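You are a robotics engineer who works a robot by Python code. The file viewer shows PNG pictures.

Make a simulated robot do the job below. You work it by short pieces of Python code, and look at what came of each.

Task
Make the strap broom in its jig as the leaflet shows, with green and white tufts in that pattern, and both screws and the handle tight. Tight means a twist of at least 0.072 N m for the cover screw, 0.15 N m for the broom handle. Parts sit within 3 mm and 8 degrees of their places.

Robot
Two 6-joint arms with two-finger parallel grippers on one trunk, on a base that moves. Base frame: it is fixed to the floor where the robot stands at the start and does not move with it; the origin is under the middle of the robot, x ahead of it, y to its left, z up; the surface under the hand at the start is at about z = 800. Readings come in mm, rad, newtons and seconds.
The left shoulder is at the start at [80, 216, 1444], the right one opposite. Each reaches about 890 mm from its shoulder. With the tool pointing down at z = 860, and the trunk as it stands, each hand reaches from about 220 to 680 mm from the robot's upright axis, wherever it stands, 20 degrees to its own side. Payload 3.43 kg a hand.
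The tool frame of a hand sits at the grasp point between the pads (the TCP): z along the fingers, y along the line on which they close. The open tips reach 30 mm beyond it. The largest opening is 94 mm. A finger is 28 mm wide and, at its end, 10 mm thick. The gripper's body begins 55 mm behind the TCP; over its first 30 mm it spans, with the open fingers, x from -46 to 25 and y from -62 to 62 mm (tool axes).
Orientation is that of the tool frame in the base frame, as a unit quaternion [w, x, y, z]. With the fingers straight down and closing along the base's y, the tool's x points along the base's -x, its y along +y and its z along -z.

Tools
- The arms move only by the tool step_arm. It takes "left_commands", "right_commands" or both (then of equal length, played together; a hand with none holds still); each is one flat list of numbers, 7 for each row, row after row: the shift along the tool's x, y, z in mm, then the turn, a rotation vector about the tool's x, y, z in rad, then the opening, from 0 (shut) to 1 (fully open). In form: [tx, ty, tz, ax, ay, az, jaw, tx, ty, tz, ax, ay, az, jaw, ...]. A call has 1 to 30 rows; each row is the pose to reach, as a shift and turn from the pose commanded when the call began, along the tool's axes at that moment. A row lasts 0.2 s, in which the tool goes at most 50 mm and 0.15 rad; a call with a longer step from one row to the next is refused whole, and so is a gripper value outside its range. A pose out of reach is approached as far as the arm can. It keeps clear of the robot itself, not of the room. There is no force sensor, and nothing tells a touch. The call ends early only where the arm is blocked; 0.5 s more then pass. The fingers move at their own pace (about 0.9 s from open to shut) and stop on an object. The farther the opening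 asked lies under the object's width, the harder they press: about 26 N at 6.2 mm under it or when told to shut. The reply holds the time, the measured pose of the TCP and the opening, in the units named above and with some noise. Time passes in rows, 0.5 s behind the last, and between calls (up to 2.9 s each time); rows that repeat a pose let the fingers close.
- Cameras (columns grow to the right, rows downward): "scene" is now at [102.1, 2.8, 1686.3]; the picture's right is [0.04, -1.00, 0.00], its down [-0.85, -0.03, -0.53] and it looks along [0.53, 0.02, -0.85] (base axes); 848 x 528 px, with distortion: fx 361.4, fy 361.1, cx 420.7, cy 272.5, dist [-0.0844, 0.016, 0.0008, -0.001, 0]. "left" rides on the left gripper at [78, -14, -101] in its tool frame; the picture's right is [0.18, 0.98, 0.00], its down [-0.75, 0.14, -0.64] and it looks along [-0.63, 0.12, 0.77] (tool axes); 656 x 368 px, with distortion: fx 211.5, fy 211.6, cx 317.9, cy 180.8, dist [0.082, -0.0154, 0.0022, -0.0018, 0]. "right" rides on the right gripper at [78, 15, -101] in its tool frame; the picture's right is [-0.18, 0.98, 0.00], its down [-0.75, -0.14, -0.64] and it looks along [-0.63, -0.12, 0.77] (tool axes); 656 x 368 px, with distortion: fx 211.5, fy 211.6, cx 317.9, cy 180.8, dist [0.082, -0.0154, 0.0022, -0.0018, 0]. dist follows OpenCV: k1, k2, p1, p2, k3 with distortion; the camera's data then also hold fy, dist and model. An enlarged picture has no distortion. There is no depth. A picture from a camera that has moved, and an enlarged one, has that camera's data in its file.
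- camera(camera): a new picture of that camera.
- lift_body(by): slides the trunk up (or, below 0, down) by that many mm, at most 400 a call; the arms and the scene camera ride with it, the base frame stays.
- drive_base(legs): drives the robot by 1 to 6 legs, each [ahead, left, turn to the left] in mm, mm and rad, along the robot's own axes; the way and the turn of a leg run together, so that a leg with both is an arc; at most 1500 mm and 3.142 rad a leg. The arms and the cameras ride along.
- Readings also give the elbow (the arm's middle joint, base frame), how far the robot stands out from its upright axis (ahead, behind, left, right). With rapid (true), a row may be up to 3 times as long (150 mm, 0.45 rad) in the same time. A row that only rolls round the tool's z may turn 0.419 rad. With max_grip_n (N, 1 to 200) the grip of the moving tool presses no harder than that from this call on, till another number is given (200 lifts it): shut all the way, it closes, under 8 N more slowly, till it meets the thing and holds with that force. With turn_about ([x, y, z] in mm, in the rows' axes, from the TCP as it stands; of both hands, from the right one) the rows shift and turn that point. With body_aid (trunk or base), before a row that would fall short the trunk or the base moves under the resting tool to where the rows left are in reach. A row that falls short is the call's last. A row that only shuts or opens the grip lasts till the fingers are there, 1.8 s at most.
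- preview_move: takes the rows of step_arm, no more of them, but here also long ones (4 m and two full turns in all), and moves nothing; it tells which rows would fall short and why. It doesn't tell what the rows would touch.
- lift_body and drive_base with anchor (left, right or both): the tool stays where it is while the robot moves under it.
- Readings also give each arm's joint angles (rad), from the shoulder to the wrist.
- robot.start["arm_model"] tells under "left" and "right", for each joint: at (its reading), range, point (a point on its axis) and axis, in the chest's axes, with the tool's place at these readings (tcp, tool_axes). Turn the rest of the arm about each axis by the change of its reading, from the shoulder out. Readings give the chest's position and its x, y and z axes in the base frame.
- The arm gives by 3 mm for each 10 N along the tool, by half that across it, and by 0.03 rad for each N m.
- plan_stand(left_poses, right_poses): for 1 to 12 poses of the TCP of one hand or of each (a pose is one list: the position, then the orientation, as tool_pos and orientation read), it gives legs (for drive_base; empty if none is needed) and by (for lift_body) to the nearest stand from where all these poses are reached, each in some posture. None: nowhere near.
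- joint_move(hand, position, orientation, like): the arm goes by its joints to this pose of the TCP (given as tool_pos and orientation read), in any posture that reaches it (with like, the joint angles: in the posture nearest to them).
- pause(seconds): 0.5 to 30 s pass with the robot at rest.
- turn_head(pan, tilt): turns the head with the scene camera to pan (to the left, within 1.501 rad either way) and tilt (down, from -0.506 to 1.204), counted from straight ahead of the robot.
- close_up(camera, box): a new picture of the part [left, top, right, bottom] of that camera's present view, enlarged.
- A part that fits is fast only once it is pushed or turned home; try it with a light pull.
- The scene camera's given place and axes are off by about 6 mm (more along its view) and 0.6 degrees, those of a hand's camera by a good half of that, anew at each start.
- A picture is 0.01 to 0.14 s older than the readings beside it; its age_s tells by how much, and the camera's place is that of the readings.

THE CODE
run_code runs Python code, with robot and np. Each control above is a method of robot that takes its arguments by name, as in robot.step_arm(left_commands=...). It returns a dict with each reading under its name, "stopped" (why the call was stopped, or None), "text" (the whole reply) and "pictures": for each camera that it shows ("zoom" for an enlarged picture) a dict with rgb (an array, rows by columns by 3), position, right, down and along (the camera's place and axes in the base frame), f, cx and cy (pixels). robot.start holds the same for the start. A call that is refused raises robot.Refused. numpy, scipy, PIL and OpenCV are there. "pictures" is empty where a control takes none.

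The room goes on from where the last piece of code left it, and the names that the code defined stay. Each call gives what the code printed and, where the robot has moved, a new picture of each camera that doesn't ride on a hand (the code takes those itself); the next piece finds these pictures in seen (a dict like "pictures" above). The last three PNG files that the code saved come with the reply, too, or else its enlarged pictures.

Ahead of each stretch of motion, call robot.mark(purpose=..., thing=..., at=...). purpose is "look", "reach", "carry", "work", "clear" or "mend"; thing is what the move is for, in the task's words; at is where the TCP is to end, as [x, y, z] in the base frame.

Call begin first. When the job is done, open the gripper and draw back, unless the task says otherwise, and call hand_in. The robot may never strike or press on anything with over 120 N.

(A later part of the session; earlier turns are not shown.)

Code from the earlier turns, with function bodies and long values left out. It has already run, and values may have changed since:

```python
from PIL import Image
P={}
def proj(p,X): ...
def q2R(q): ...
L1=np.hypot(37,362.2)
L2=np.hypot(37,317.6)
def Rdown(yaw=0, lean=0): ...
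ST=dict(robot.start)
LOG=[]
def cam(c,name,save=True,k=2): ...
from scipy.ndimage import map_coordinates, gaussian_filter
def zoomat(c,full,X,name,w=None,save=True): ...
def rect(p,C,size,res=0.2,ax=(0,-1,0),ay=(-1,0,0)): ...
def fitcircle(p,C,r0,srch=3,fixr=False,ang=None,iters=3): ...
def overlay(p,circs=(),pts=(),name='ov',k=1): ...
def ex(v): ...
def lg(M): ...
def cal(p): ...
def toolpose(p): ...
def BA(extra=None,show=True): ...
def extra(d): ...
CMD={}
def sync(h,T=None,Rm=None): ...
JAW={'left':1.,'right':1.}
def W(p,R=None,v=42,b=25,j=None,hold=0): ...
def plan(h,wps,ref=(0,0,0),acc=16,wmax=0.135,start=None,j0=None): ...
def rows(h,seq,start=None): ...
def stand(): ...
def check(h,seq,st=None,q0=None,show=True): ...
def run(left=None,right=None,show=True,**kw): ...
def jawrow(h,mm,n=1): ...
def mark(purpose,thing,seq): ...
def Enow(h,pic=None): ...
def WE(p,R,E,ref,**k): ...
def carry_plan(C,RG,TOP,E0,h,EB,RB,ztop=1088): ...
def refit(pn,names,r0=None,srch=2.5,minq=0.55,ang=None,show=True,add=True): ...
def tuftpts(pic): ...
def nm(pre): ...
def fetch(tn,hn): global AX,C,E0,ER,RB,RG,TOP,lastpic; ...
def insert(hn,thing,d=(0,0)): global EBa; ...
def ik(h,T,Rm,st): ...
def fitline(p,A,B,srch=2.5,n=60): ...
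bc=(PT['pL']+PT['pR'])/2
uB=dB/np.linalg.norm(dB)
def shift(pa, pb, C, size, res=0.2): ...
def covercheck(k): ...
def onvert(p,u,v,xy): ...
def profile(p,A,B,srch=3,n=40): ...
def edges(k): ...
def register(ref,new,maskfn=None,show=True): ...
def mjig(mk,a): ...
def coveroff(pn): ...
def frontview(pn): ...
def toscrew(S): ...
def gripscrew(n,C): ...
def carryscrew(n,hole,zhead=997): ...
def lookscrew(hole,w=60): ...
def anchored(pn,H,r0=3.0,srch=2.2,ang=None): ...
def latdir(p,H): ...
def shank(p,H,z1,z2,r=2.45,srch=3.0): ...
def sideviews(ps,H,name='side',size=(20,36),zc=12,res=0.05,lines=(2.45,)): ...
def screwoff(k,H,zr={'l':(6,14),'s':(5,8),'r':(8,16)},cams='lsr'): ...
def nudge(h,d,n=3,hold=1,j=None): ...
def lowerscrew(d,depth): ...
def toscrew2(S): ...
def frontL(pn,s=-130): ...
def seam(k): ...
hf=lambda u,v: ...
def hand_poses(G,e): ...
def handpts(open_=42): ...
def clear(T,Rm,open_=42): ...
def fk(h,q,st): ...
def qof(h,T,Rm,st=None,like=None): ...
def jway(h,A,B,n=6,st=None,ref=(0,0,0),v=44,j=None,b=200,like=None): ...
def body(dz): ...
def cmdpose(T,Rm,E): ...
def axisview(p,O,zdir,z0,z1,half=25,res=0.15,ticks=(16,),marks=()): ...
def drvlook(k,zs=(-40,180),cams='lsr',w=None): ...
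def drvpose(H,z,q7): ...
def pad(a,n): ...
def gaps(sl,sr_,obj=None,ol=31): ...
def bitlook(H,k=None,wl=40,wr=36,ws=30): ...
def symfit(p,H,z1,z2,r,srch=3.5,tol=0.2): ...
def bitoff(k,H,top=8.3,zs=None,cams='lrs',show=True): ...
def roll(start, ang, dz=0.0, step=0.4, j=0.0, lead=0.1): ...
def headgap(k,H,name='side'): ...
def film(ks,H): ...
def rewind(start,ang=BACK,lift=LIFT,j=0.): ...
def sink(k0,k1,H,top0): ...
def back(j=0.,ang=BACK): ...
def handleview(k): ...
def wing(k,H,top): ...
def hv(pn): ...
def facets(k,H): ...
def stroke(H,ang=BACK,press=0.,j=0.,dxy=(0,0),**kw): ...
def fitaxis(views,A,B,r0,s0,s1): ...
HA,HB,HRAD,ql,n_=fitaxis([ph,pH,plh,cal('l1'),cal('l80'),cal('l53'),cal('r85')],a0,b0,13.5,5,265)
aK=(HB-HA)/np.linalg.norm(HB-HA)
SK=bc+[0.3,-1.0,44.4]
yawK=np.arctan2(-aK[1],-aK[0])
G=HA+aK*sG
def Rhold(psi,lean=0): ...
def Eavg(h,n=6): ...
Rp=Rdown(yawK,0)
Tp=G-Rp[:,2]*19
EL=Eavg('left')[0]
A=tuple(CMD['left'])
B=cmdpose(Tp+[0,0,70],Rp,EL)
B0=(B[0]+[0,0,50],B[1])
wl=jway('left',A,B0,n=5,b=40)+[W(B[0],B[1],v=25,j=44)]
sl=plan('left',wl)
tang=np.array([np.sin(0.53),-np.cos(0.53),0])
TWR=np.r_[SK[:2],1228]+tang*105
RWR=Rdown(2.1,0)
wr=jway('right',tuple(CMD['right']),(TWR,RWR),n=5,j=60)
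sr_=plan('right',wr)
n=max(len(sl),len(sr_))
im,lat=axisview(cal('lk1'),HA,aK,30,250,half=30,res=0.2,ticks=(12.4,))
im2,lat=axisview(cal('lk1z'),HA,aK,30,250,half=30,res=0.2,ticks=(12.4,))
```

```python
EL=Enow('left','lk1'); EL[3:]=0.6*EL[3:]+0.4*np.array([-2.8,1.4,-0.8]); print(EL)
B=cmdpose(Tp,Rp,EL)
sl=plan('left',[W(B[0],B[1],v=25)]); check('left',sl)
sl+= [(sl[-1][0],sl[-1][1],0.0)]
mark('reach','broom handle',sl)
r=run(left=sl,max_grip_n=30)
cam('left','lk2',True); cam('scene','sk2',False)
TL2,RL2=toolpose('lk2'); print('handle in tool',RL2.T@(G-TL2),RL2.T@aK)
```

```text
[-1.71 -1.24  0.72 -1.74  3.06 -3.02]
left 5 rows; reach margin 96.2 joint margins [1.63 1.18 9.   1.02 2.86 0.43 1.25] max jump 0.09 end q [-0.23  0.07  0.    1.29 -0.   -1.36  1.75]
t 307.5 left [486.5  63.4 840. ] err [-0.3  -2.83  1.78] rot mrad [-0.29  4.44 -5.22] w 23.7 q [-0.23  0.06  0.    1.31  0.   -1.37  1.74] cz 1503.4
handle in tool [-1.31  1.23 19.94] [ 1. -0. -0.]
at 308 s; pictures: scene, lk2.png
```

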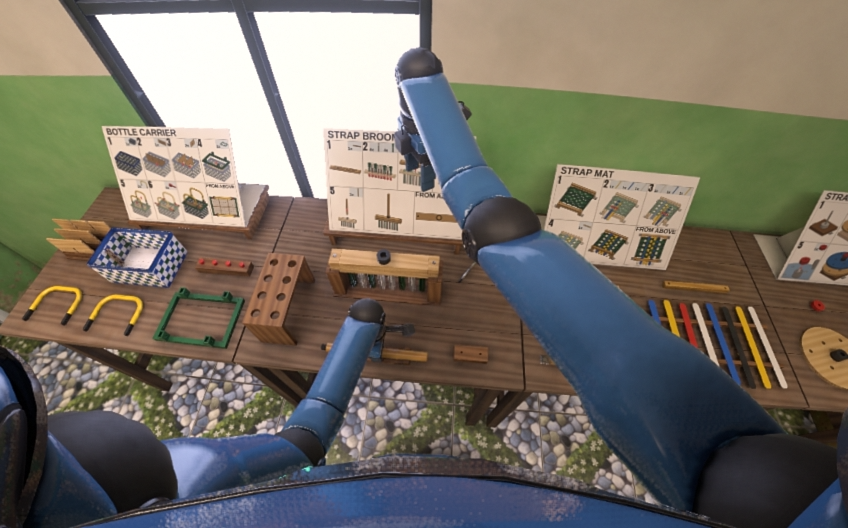

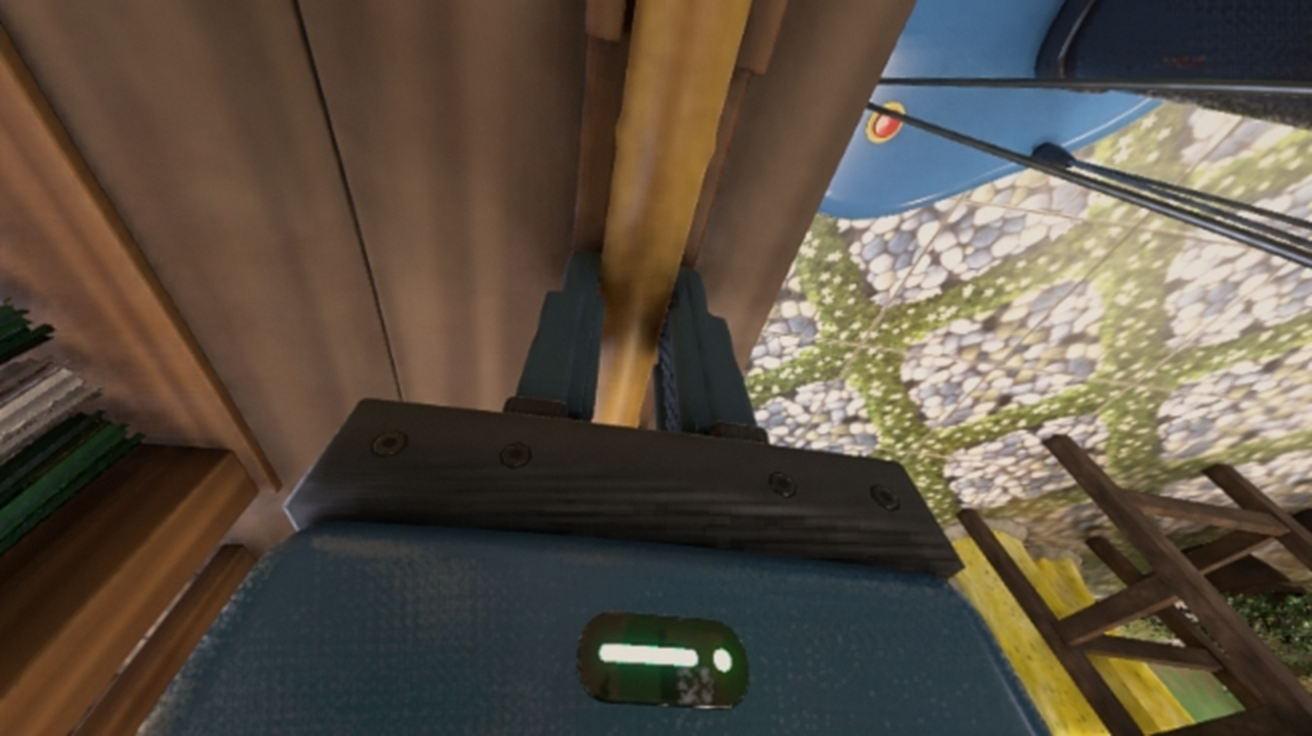

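```python
TIPL=np.array([-153.3,0,19.9]); TOPL=np.array([132.7,0,19.9]); hobj=np.linspace(TIPL,TOPL,40)
psi=0.75; Rh=Rhold(psi)
ELh=np.array([-0.5,0,0.5,-2,3,-2.])
def holdpose(tip,R_=None,E=None):
    R_=Rh if R_ is None else R_
    return cmdpose(tip-R_@TIPL,R_,ELh if E is None else E)
A0=CMD['left']; A1=(A0[0]+[0,0,75],A0[1])
B1=holdpose(SK+[-45,0,48]); B2=holdpose(SK+[0,0,12])
wl=[W(A1[0],A1[1],v=35,b=35)]+jway('left',A1,B1,n=5,b=40)+[W(holdpose(SK+[0,0,42])[0],B2[1],v=30,b=25),W(B2[0],B2[1],v=16)]
sl=plan('left',wl); check('left',sl)
def dbox(X,c,u,hs):
    n=np.cross([0,0,1],u); L=np.abs((X-c)@np.array([u,n,[0,0,1]]).T)-hs; return float(np.linalg.norm(np.maximum(L,0),axis=1).min())
srr=[(CMD['right'][0],CMD['right'][1],JAW['right'])]*len(sl); g=gaps(sl,srr,obj=hobj,ol=25)
for s,gg in zip(sl,g):
    X=s[0]+hobj@s[1].T; print(X[0],X[-1],'jig',round(dbox(X,np.r_[bc[:2],880],uB,[160,36,79])),'R',gg)
```

```text
Traceback (most recent call last):
  File "code70", line 12, in jway
    st=st or stand(); qa=qof(h,*A,st,like); qb=qof(h,*B,st,qa); out=[]
                         ~~~^^^^^^^^^^^^^^
  File "code70", line 9, in qof
    s,m=ik(h,T,Rm,st or stand()); like=np.array(ST[h+'_joint angles']) if like is None else like
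        ~~^^^^^^^^^^^^^^^^^^^^^^
  File "code38", line 4, in ik
    s,m=_ik(h,T,Rm,st)
        ~~~^^^^^^^^^^^
  File "code9", line 17, in ik
    e=np.arccos((D*D-L1*L1-L2*L2)/(2*L1*L2)); q4=e+A1-A2
                                                 ~^~~
ValueError: setting an array element with a sequence. The requested array has an inhomogeneous shape after 2 dimensions. The detected shape was (2, 3) + inhomogeneous part.
at 308 s; pictures: none, as the robot has not moved
```

```python
A1=np.arctan2(37,362.2);A2=np.arctan2(-37,317.6); print(L1,L2)
q_=qof('left',*CMD['left']); print(q_,ST['left_joint angles'],fk('left',q_,stand())[0],CMD['left'][0])
pa0=CMD['left']; pa1=(pa0[0]+[0,0,75],pa0[1])
pb1=holdpose(SK+[-45,0,48]); pb2=holdpose(SK+[0,0,12])
wl=[W(pa1[0],pa1[1],v=35,b=35)]+jway('left',pa1,pb1,n=5,b=40)+[W(holdpose(SK+[0,0,42])[0],pb2[1],v=30,b=25),W(pb2[0],pb2[1],v=16)]
sl=plan('left',wl); check('left',sl)
def dbox(X,c,u,hs):
    n=np.cross([0,0,1],u); L=np.abs((X-c)@np.array([u,n,[0,0,1]]).T)-hs; return float(np.linalg.norm(np.maximum(L,0),axis=1).min())
srr=[(CMD['right'][0],CMD['right'][1],JAW['right'])]*len(sl); g=gaps(sl,srr,obj=hobj,ol=25)
for s,gg in zip(sl,g):
    X=s[0]+hobj@s[1].T; print(X[0],X[-1],'jig',round(dbox(X,np.r_[bc[:2],880],uB,[160,36,79])),'R',gg)
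```

```text
364.08493514563327 319.74796324605416
[-0.23  0.07  0.    1.29 -0.   -1.36  1.75] [-0.23, 0.063, 0.0, 1.311, 0.0, -1.374, 1.742] [486.8   66.23 838.22] [486.8   66.23 838.22]
left 20 rows; reach margin 101.9 joint margins [1.64 1.16 9.   0.77 1.37 0.44 1.15] max jump 0.12 end q [ 0.14  0.12  0.    1.55  1.49 -0.89  1.7 ]
[495.16 219.34 825.94] [479.68 -66.24 825.4 ] jig 168 R 217
[495.16 219.34 847.93] [479.68 -66.24 847.38] jig 168 R 208
[495.79 217.96 879.3 ] [481.35 -67.67 881.89] jig 166 R 198
[502.03 204.02 884.55] [496.79 -80.13 916.57] jig 150 R 199
[509.81 186.91 877.28] [513.42 -91.69 941.81] jig 133 R 204
[518.62 169.35 872.85] [530.09 -99.74 969.04] jig 116 R 207
[528.55 151.88 872.55] [ 546.85 -103.98  999.03] jig 105 R 204
[539.44 134.51 875.47] [ 563.12 -104.59 1030.6 ] jig 97 R 192
[551.07 118.11 881.84] [ 578.57 -101.   1063.58] jig 88 R 177
[563.41 103.1  891.96] [ 593.13  -93.13 1097.89] jig 79 R 155
[576.2   89.38 904.94] [ 606.28  -81.39 1132.38] jig 70 R 122
[589.15  77.72 920.93] [ 617.77  -65.43 1166.87] jig 60 R 92
[602.18  68.32 939.92] [ 627.53  -45.44 1201.1 ] jig 50 R 71
[614.96  61.07 961.17] [ 635.21  -21.92 1234.11] jig 40 R 67
[627.19  56.56 984.68] [ 640.64    5.27 1265.72] jig 38 R 68
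[ 639.64   54.09 1010.4 ] [ 644.59   34.88 1295.71] jig 53 R 66
[ 668.8    52.82 1023.47] [ 667.94   52.25 1309.47] jig 64 R 64
[ 690.32   52.82 1013.59] [ 689.47   52.25 1299.59] jig 55 R 54
[691.81  52.82 997.74] [ 690.96   52.25 1283.74] jig 39 R 56
[691.81  52.82 990.41] [ 690.96   52.25 1276.41] jig 31 R 59
at 308 s; pictures: none, as the robot has not moved
```

```python
robot.mark(purpose='carry',thing='broom handle',at=[round(float(x),1) for x in sl[-1][0]-[0,0,15]])
r=run(left=sl)
def socklook(k,zc=12,size=(56,80),res=0.1,save=True):
    cam('right','r'+k,False);cam('scene','s'+k,False)
    zoomat('right',P['r'+k],SK+[0,0,10],'r'+k+'z',save=False); zoomat('scene',P['s'+k],SK+[0,0,10],'s'+k+'z',save=False)
    if save:
        a=P['r'+k+'z']['rgb']; b=P['s'+k+'z']['rgb']; 
        im=np.zeros((max(a.shape[0],b.shape[0]),a.shape[1]+b.shape[1],3),np.uint8); im[:a.shape[0],:a.shape[1]]=a; im[:b.shape[0],a.shape[1]:]=b
        Image.fromarray(im).save('sock.png')
    sideviews([cal('r'+k+'z'),cal('s'+k+'z')],SK,size=size,zc=zc,res=res,lines=(8.5,18.25))
socklook('k3'); cam('right','rk3',True)
```

```text
t 312.0 left [ 675.8   62.9 1146. ] err [-0.97 -3.15  2.31] rot mrad [ 2.19  5.92 -5.12] w 23.7 q [ 0.14  0.12  0.    1.57  1.48 -0.9   1.72] cz 1503.4
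at 312 s; pictures: scene, sock.png, side.png, rk3.png
```

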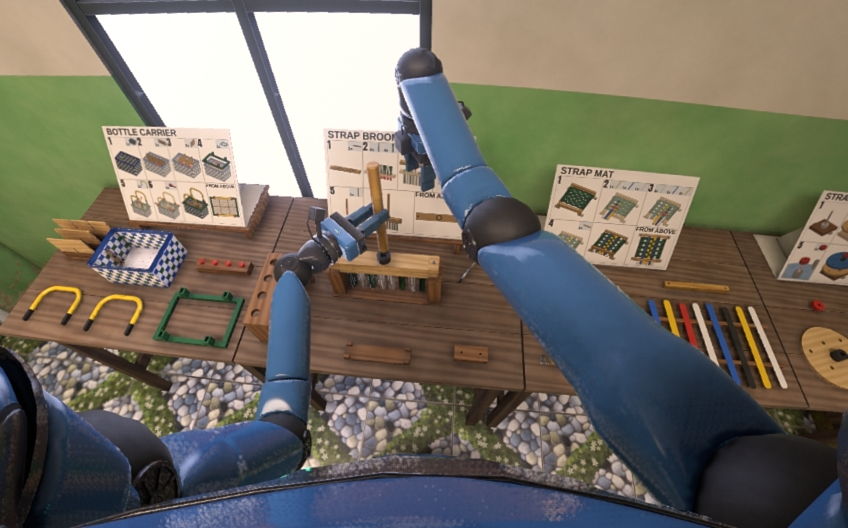

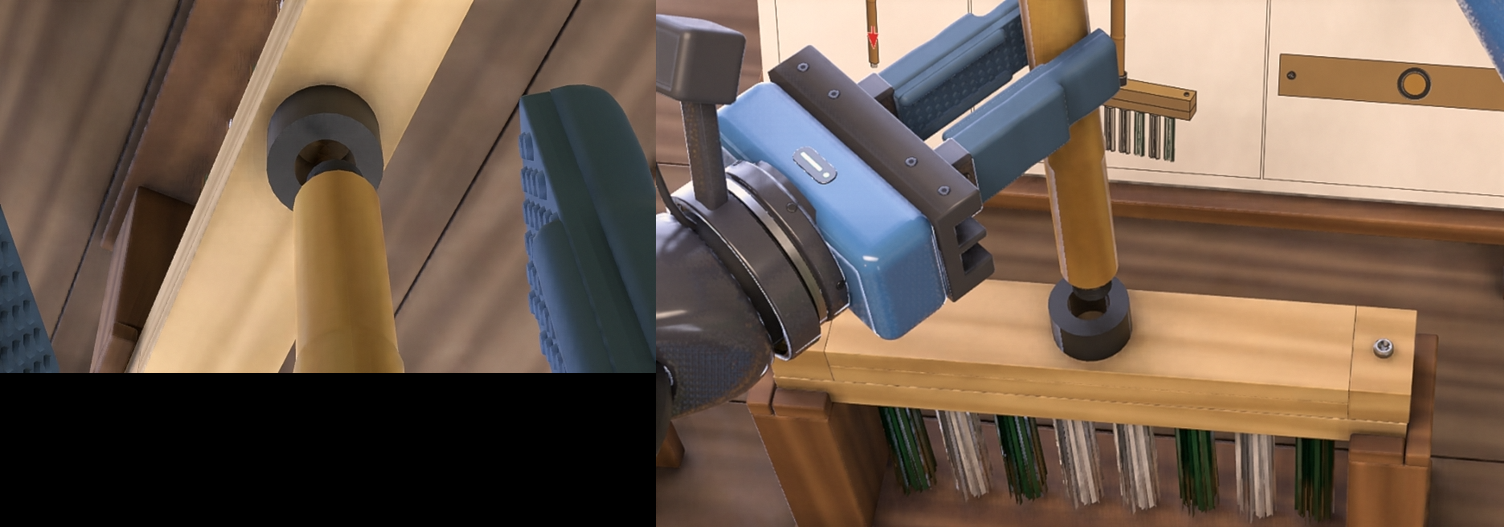

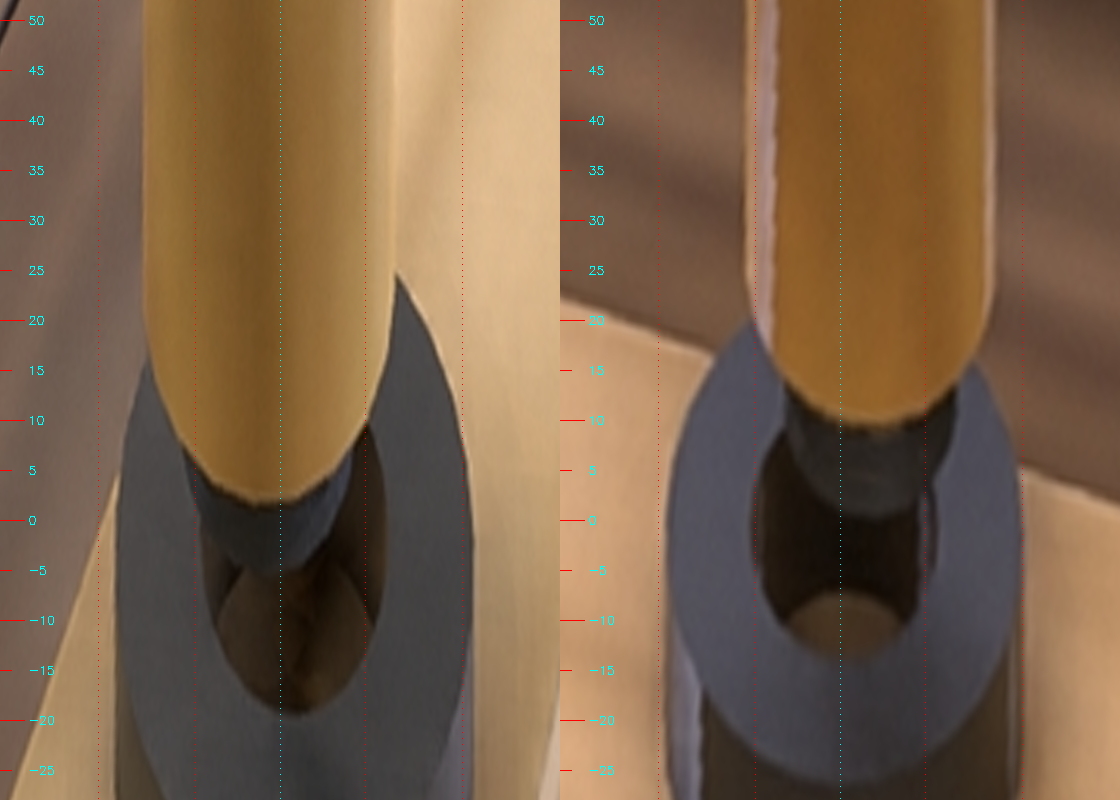

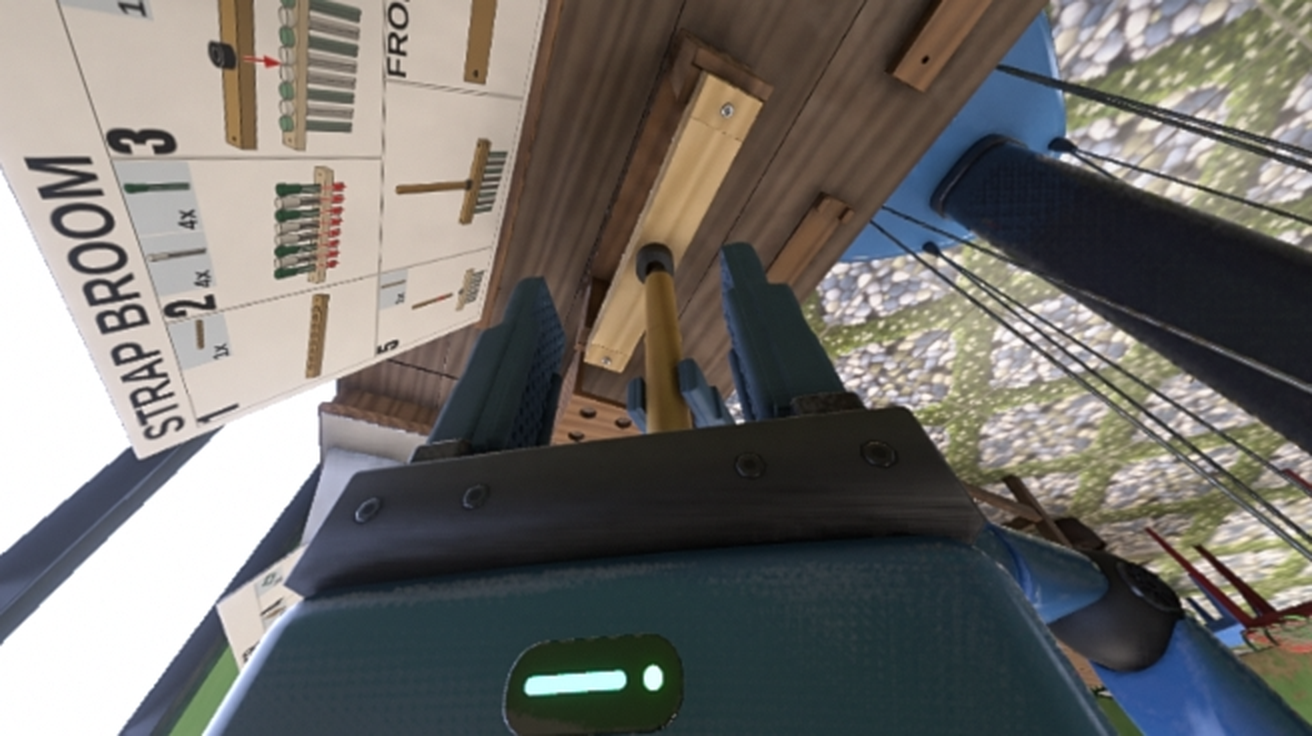

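```python
def hfit(k,zr=((32,50),(60,80),(100,120)),zs=((32,50),(60,80),(200,220),(240,260)),show=True):
    zoomat('right',P['r'+k],SK+[0,0,75],'r'+k+'y',w=150,save=False); zoomat('scene',P['s'+k],SK+[0,0,160],'s'+k+'y',w=190,save=False)
    res={}
    for c,zz in (('r',zr),('s',zs)):
        pz=cal(c+k+'z'); py=cal(c+k+'y')
        ax,c0,r0=symfit(pz,SK,-6,-1,17.8,tol=0.4); o=[]
        for z1,z2 in zz:
            ax2,cc,rr=symfit(pz if z2<=55 else py,SK,z1,z2,12.5,srch=6,tol=0.4); o.append(((z1+z2)/2,cc,rr))
        res[c]=(ax,c0,np.array(o))
        if show: print(c,ax,'socket',round(c0,2),round(r0,2),'handle',np.array(o).tolist())
    M=np.array([res[c][0][:2] for c in 'rs']); f=[np.polyfit(res[c][2][:,0],res[c][2][:,1]-res[c][1],1) for c in 'rs']
    off=np.linalg.solve(M,[a[1] for a in f]); tilt=np.linalg.solve(M,[a[0] for a in f]); sk=np.linalg.solve(M,[res[c][1] for c in 'rs'])
    print('offset at socket top',off,'tilt mrad',tilt*1000,'socket vs SK',sk)
    return off,tilt,sk
off,tilt,sk=hfit('k3')
sideviews([cal('rk3y'),cal('sk3y')],SK,size=(60,320),zc=140,res=0.3,lines=(12.4,))
```

```text
r [0.91 0.42 0.  ] socket 1.4 17.9 handle [[41.0, -1.2499999999999325, 12.500000000000005], [70.0, -1.0499999999999297, 12.600000000000007], [110.0, -1.0499999999999297, 12.700000000000008]]
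s [ 0.21 -0.98  0.  ] socket 0.4 17.9 handle [[41.0, 3.000000000000128, 12.400000000000004], [70.0, 3.000000000000128, 12.400000000000004], [210.0, 3.8000000000001393, 12.300000000000002], [250.0, 4.150000000000144, 12.15]]
offset at socket top [-1.73 -2.71] tilt mrad [ 5.15 -4.61] socket vs SK [ 1.58 -0.07]
at 312 s; pictures: side.png
```

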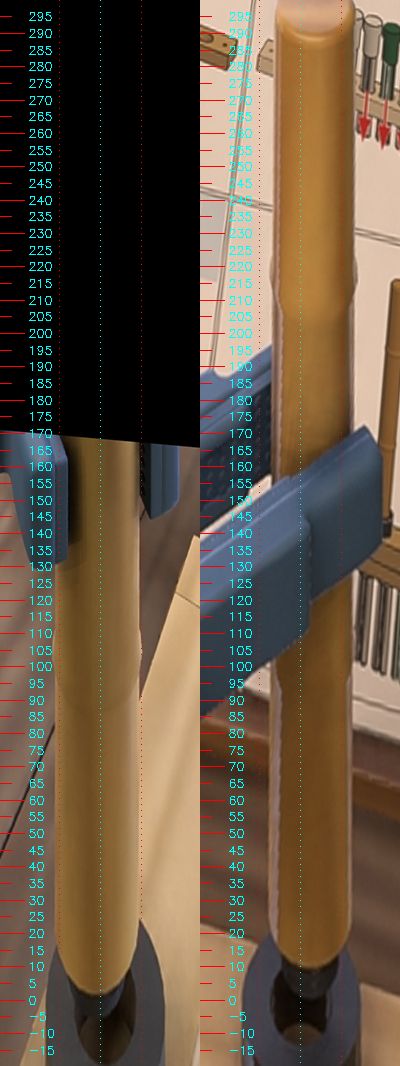

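```python
T0,Rc=CMD['left']; tip0=T0+Rc@TIPL
Rn=ex(np.array([-4.4,-4.0,0])/1000)@Rc   # top goes to +y and -x
print((Rn@Rc.T@[0,0,1])*1000)
d=np.r_[-off,0]
wl=[W(tip0+d+[0,0,-5],Rn,v=8,b=4),W(tip0+d+[0,0,-17.5],Rn,v=6)]
sl=plan('left',wl,ref=TIPL,acc=8); sl=pad(sl,len(sl)+1); check('left',sl)
mark('carry','broom handle',sl)
r=run(left=sl,max_grip_n=12)
socklook('k4'); off,tilt,sk=hfit('k4',zr=((20,40),(50,70),(85,105)),zs=((20,40),(45,65),(185,205),(225,245)))
```

```text
[ -4.     4.4  999.98]
left 5 rows; reach margin 131.6 joint margins [1.72 1.28 9.   1.03 1.31 1.11 1.32] max jump 0.04 end q [ 0.15  0.13  0.    1.48  1.55 -0.9   1.61]
t 313.7 left [ 677.5   67.4 1128.1] err [-0.39 -2.04  2.03] rot mrad [2.96 0.7  0.65] w 24.4 q [ 0.15  0.12  0.    1.5   1.53 -0.9   1.63] cz 1502.9
r [0.91 0.41 0.  ] socket 0.35 17.9 handle [[30.0, 0.40000000000009095, 12.450000000000005], [60.0, 0.5000000000000924, 12.400000000000004], [95.0, 0.1500000000000874, 12.900000000000011]]
s [ 0.21 -0.98  0.  ] socket 0.1 17.85 handle [[30.0, 0.10000000000008669, 12.350000000000003], [55.0, -0.049999999999915445, 12.350000000000003], [195.0, 0.30000000000008953, 12.250000000000002], [235.0, 0.5000000000000924, 12.1]]
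offset at socket top [0.18 0.21] tilt mrad [-3.1  -2.88] socket vs SK [ 0.39 -0.02]
at 314 s; pictures: scene, sock.png, side.png
```

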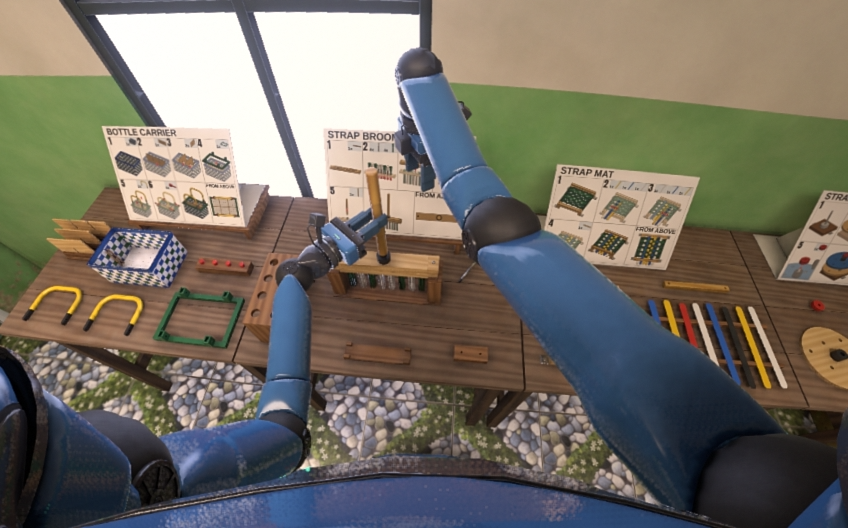

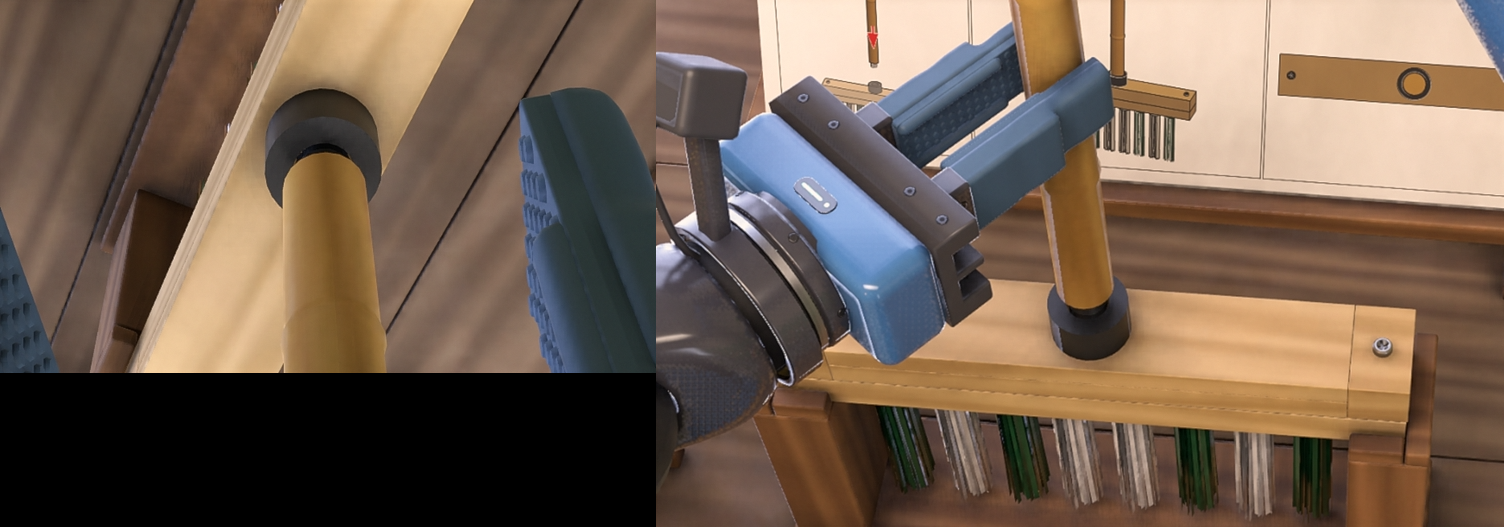

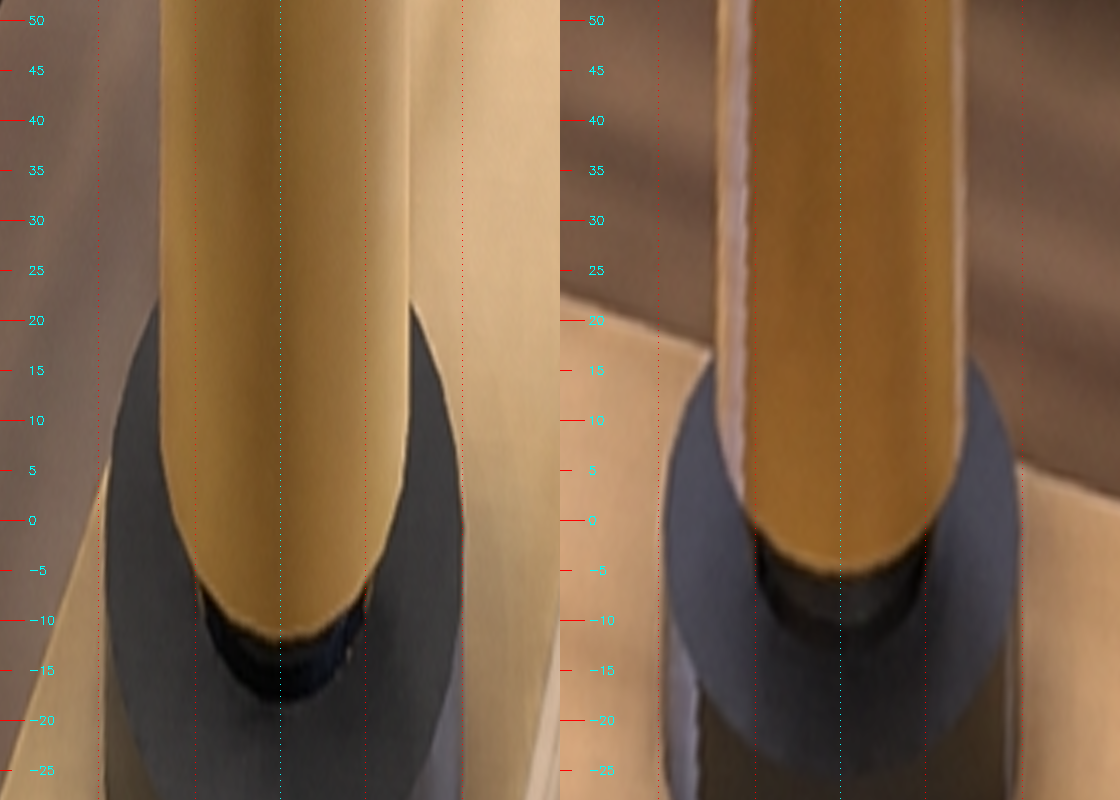

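```python
def gapmeas(k):
    # height of the handle's shoulder above the socket's top, from the near edges in the scene view
    p=cal('s'+k+'z'); ax=latdir(p,SK); im=rect(p,SK+[0,0,-10],(4,50),0.05,ax=ax,ay=(0,0,-1)).astype(float).mean(1); z=-10-(np.arange(len(im))-len(im)/2)*0.05
    y=gaussian_filter(im[:,0]-im[:,2],3); g=np.gradient(y); m=(z>-21); zs=z[m][np.argmin(g[m])]
    l=gaussian_filter(im.sum(1),3); g2=np.gradient(l); m2=(z<-23)&(z>-30); zk=z[m2][np.argmin(g2[m2])]
    d=SK-p['position']; t=-d[2]/np.hypot(*d[:2]); return round(zs+12.45*t*1.0-(zk+17.9*t*1.03),2),round(zs,2),round(zk,2),round(t,3)
print(gapmeas('k4'))
sl=nudge('left',[0.3,0.3,-6.5],n=3,hold=1)
mark('carry','broom handle',sl)
r=run(left=sl,max_grip_n=7)
socklook('k5'); off,tilt,sk=hfit('k5',zr=((20,40),(50,70),(85,105)),zs=((20,40),(45,65),(185,205),(225,245))); print(gapmeas('k5'))
```

```text
(np.float64(15.05), np.float64(-5.4), np.float64(-28.8), np.float64(1.395))
t 314.8 left [ 677.2   67.2 1124.8] err [-0.99 -2.54  5.23] rot mrad [-4.06 -5.66 -6.99] w 24.6 q [ 0.15  0.13  0.    1.48  1.56 -0.9   1.6 ] cz 1502.9
r [0.91 0.41 0.  ] socket 0.35 17.8 handle [[30.0, 0.2000000000000881, 12.15], [60.0, 0.5000000000000924, 12.300000000000002], [95.0, 0.2500000000000888, 12.80000000000001]]
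s [ 0.21 -0.98  0.  ] socket 0.2 17.9 handle [[30.0, 0.10000000000008669, 12.350000000000003], [55.0, 8.526512829121202e-14, 12.350000000000003], [195.0, 0.2500000000000888, 12.250000000000002], [235.0, 0.5000000000000924, 12.15]]
offset at socket top [-0.17  0.21] tilt mrad [ 1.37 -1.69] socket vs SK [ 0.43 -0.11]
(np.float64(13.41), np.float64(-5.35), np.float64(-27.1), np.float64(1.393))
at 315 s; pictures: scene, sock.png, side.png
```

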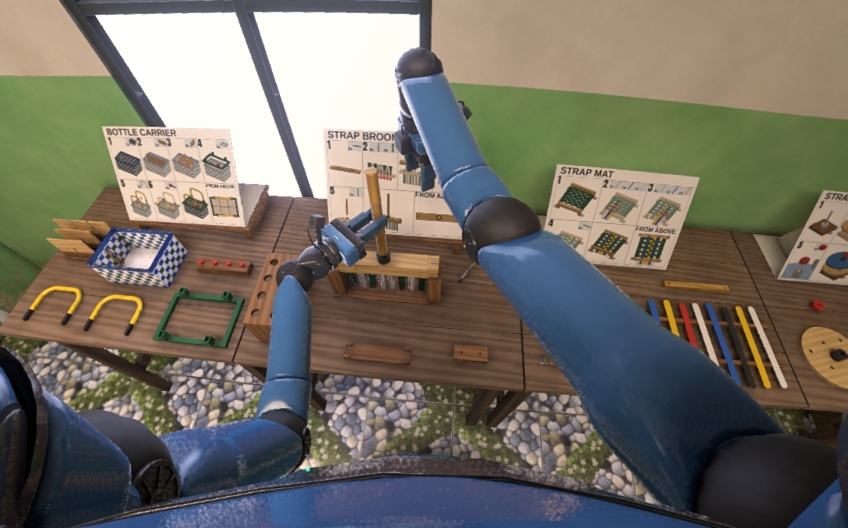

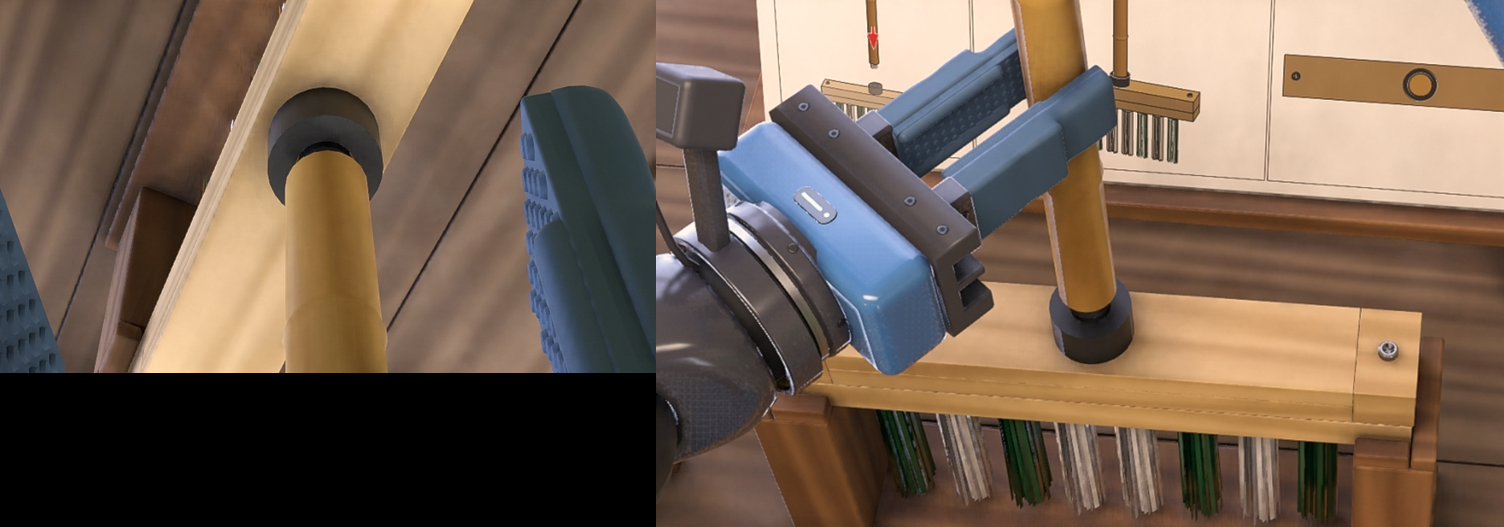

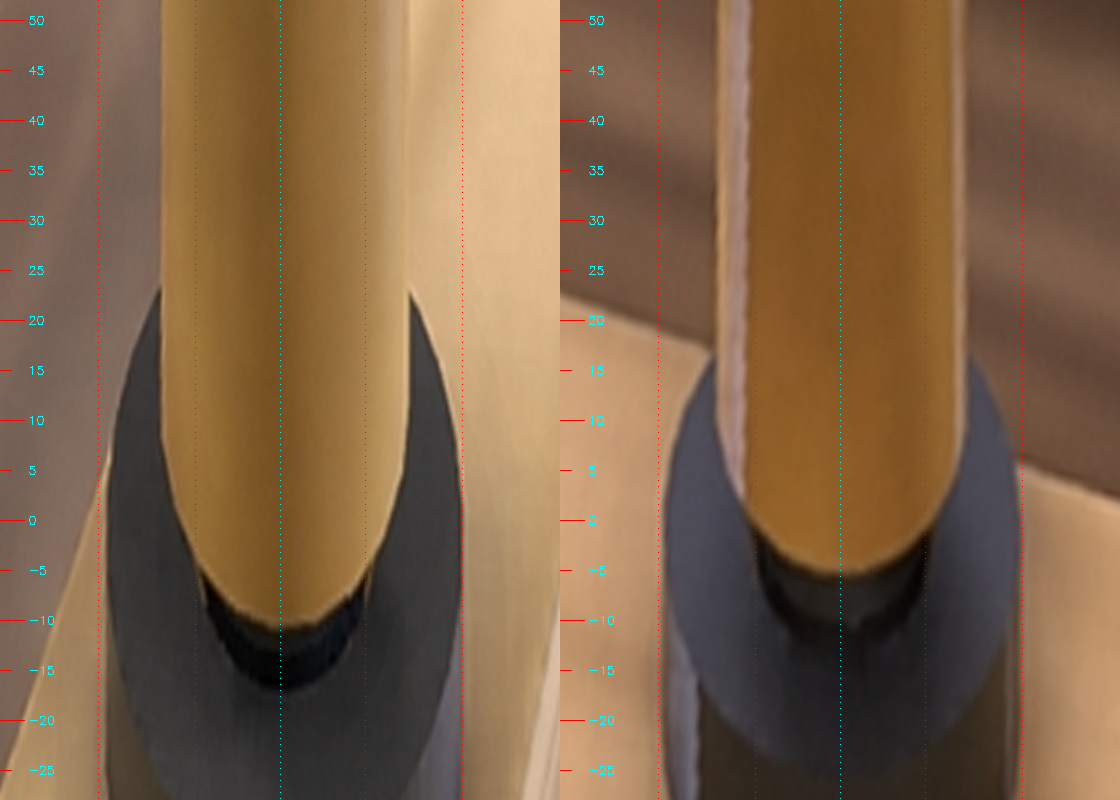

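```python
def Elog(h,t0):
    es=[np.r_[np.array(s[h+'_tool_pos'])-CMD[h][0],lg(q2R(s[h+'_orientation'])@CMD[h][1].T)*1000] for s in LOG if s.get('clock',0)>=t0]
    return np.mean(es,0),np.std(es,0),len(es)
ER=Elog('right',305.1); print(ER); ER=ER[0]
AX=SK+[0.4,0,0]; ZR=1228.; yaw0=0.53+2.83
def rpose(dist,yaw,z=ZR): return cmdpose(np.r_[AX[:2],z]+tang*dist,Rdown(yaw,0),ER)
wr=[W(*rpose(40,2.35),v=30,b=20,j=62),W(*rpose(8,2.8),v=30,b=10,j=52),W(*rpose(0,yaw0),v=20,j=36)]
sr_=plan('right',wr); check('right',sr_)
for T,Rm,j in sr_:
    Ta,Ra=T+ER[:3],ex(ER[3:]/1000)@Rm; L=Ra.T@(np.r_[AX[:2],ZR]-Ta); o=j*47
    dd=min(np.hypot(max(abs(L[0])-14,0),max(abs(L[1]-s*(o+9))-9,0)) for s in (-1,1))-12.5
    print(L,round(j*94),round(dd,1))
print(gaps([(CMD['left'][0],CMD['left'][1],0.26)]*len(sr_),sr_,ol=25))
```

```text
(array([-2.93, -0.97,  1.  , -5.72, -5.95, -3.9 ]), array([1.07, 0.32, 0.43, 0.  , 0.  , 0.  ]), 5)
right 12 rows; reach margin 18.4 joint margins [1.33 1.02 9.   0.65 2.85 0.16 0.17] max jump 0.12 end q [-0.54  1.13  0.    0.72  0.01 -1.85 -2.83]
[-96.91  -5.28   0.21] 60 74.1
[-74.93 -10.03   0.23] 61 51.8
[-47.25 -11.27   0.09] 61 26.0
[-31.7  -11.71   0.02] 60 12.8
[-20.97 -10.9   -0.  ] 57 6.4
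[-12.18  -8.46  -0.  ] 54 6.0
[-6.54 -5.91 -0.  ] 51 7.0
[-3.69 -4.31 -0.  ] 47 6.9
[-2.11 -3.21  0.  ] 44 6.1
[-0.88 -1.82  0.  ] 40 5.7
[-0.17 -0.48  0.  ] 37 5.5
[0. 0. 0.] 36 5.5
[97, 84, 69, 64, 63, 63, 63, 63, 63, 63, 63, 63]
at 315 s; pictures: none, as the robot has not moved
```

```python
wr=[W(*rpose(40,2.3),v=30,b=20,j=64),W(*rpose(6,2.75),v=30,b=10,j=56),W(*rpose(0,yaw0),v=20,j=39)]
sr_=plan('right',wr); check('right',sr_)
mark('reach','broom handle',sr_)
r=run(right=sr_)
def toplook(k):
    cam('right','r'+k,False);cam('scene','s'+k,False)
    T,Rm=toolpose('r'+k); ims=[]; o=ST['right_width']/2
    mk=[T+Rm@[sx*14,sy*o,30] for sx in (-1,1) for sy in (-1,1)]
    zoomat('right',P['r'+k],T+Rm@[0,0,25],'r'+k+'d',w=330,save=False); zoomat('scene',P['s'+k],T+Rm@[0,0,20],'s'+k+'d',save=False)
    for c in 'rs':
        im,lat=axisview(cal(c+k+'d'),T,Rm[:,2],-70,130,half=30,res=0.17,ticks=(12.4,),marks=mk); print(c,Rm.T@lat,lat); ims.append(im)
    Image.fromarray(np.vstack(ims)).save('ax.png')
toplook('k6'); Image.fromarray(P['sk6d']['rgb']).save('sk6d.png'); cam('right','rk6',True)
```

```text
right 12 rows; reach margin 18.4 joint margins [1.33 1.02 9.   0.65 2.85 0.16 0.17] max jump 0.13 end q [-0.54  1.13  0.    0.72  0.01 -1.85 -2.83]
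t 318.6 right [ 691.8   51.  1227.8] err [-2.36 -2.46  0.8 ] rot mrad [-3.28 -9.71 -1.89] w 39.7 q [-0.54  1.1   0.    0.78  0.   -1.87 -2.82] cz 1502.9
r [ 0.18 -0.98  0.  ] [-0.04  1.    0.  ]
s [-0.01  1.   -0.  ] [ 0.21 -0.98 -0.  ]
at 319 s; pictures: scene, ax.png, sk6d.png, rk6.png
```

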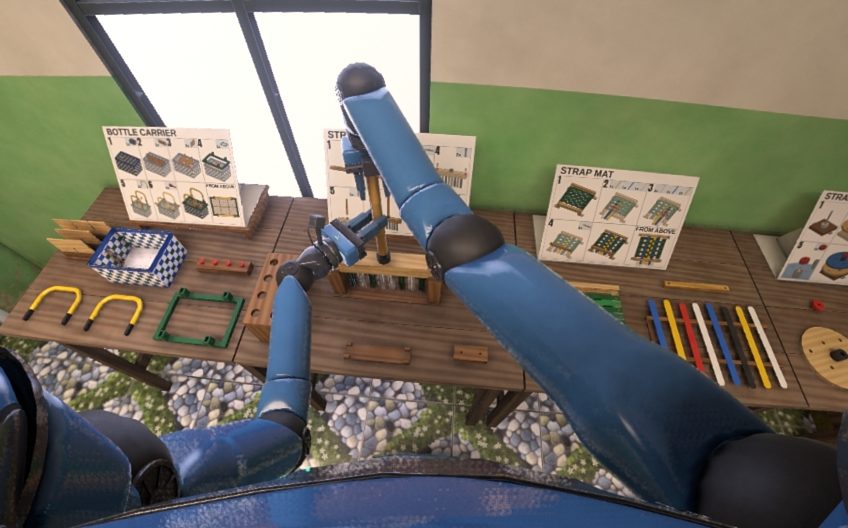

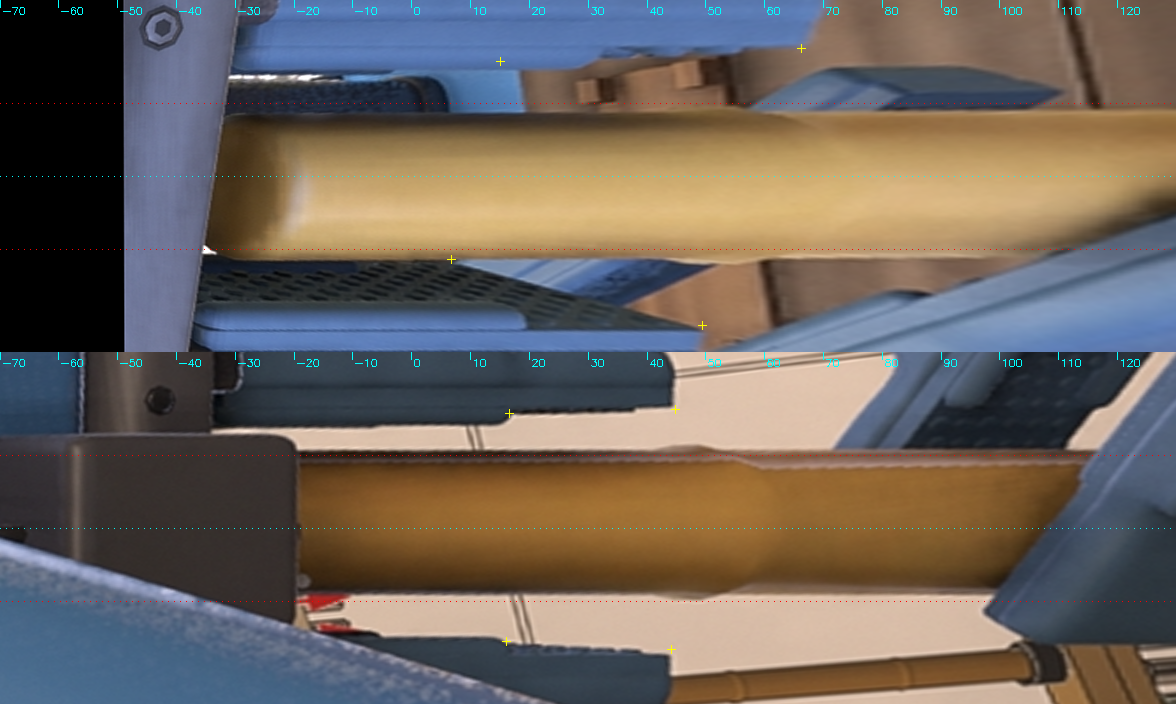

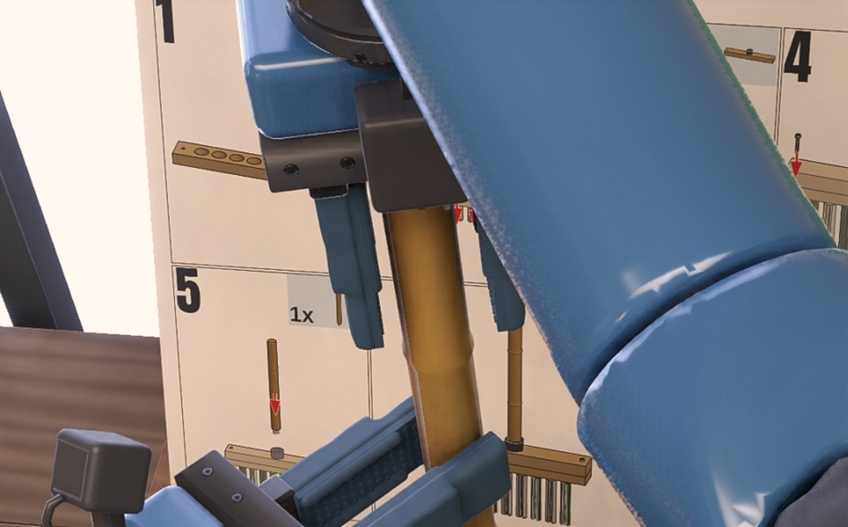

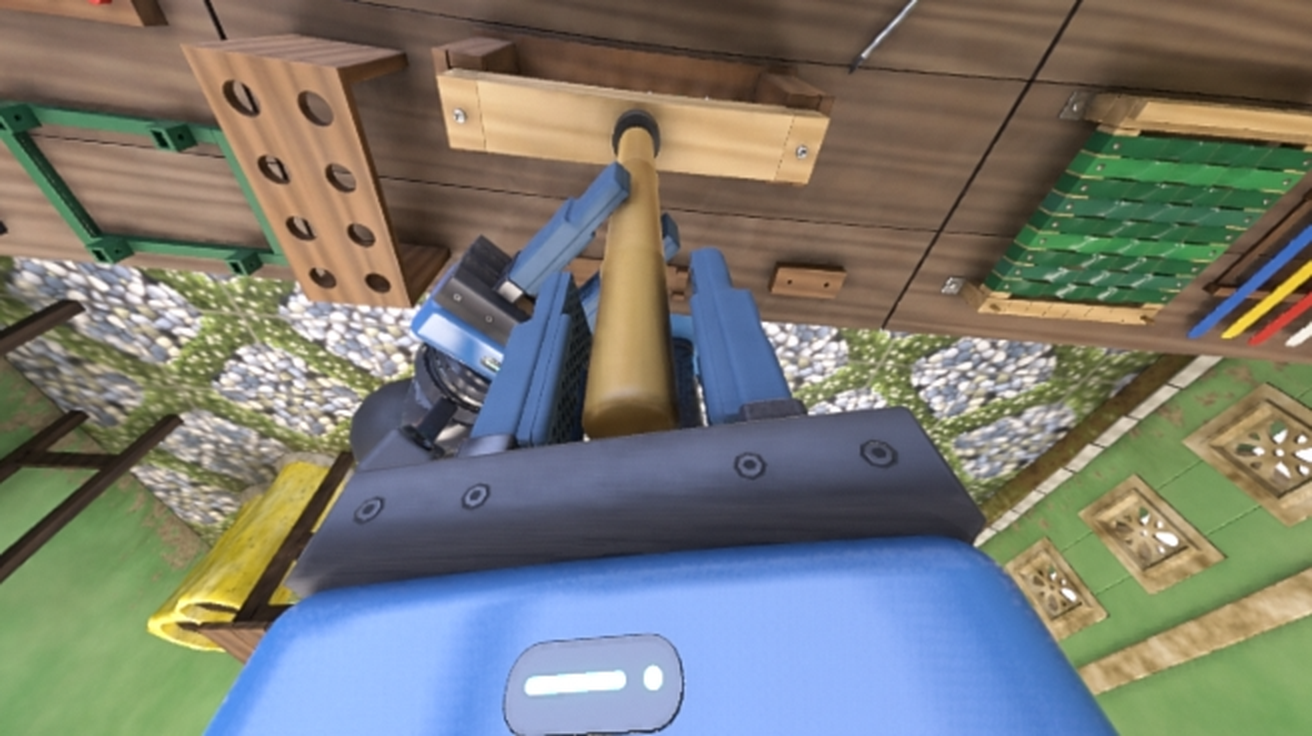

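```python
zoomat('right',P['rk6'],SK,'rk6z',save=False); p=cal('rk6z'); T,Rm=toolpose('rk6')
C,r_,q=fitcircle(p,SK,17.9,srch=2.5,fixr=True,ang=(-2.0,2.0)); print(C,q,'socket in tool',Rm.T@(C-T),'axis miss',(T+Rm[:,2]*(T[2]-SK[2])-C))
overlay(p,circs=[(C,17.9)],name='ov',k=2)
pd=cal('rk6d'); pts=[]
for z in (-15,0,15,30,70,85):
    X=T+Rm[:,2]*z; v=X-pd['position']; lat=np.cross(Rm[:,2],v); lat/=np.linalg.norm(lat)
    im=rect(pd,X,(40,6),0.05,ax=lat,ay=Rm[:,2]).astype(float).mean(0); y=gaussian_filter(im[:,0]-im[:,2],3); g=np.gradient(y); xs=(np.arange(len(y))-len(y)/2)*0.05
    a=xs[np.argmax(g*((xs>-14)&(xs<-8)))]; b=xs[np.argmin(g*((xs>11)&(xs<17)))]; print(z,round((a+b)/2,2),round((b-a)/2,2))
```

```text
[691.72  52.27 978.89] 1.0 socket in tool [ -0.81  -0.66 248.62] axis miss [ 0.93 -0.46  0.  ]
-15 1.75 12.55
0 1.73 12.48
15 1.6 12.4
30 2.97 11.02
70 1.4 12.5
85 1.15 12.4
at 319 s; pictures: ov.png
```

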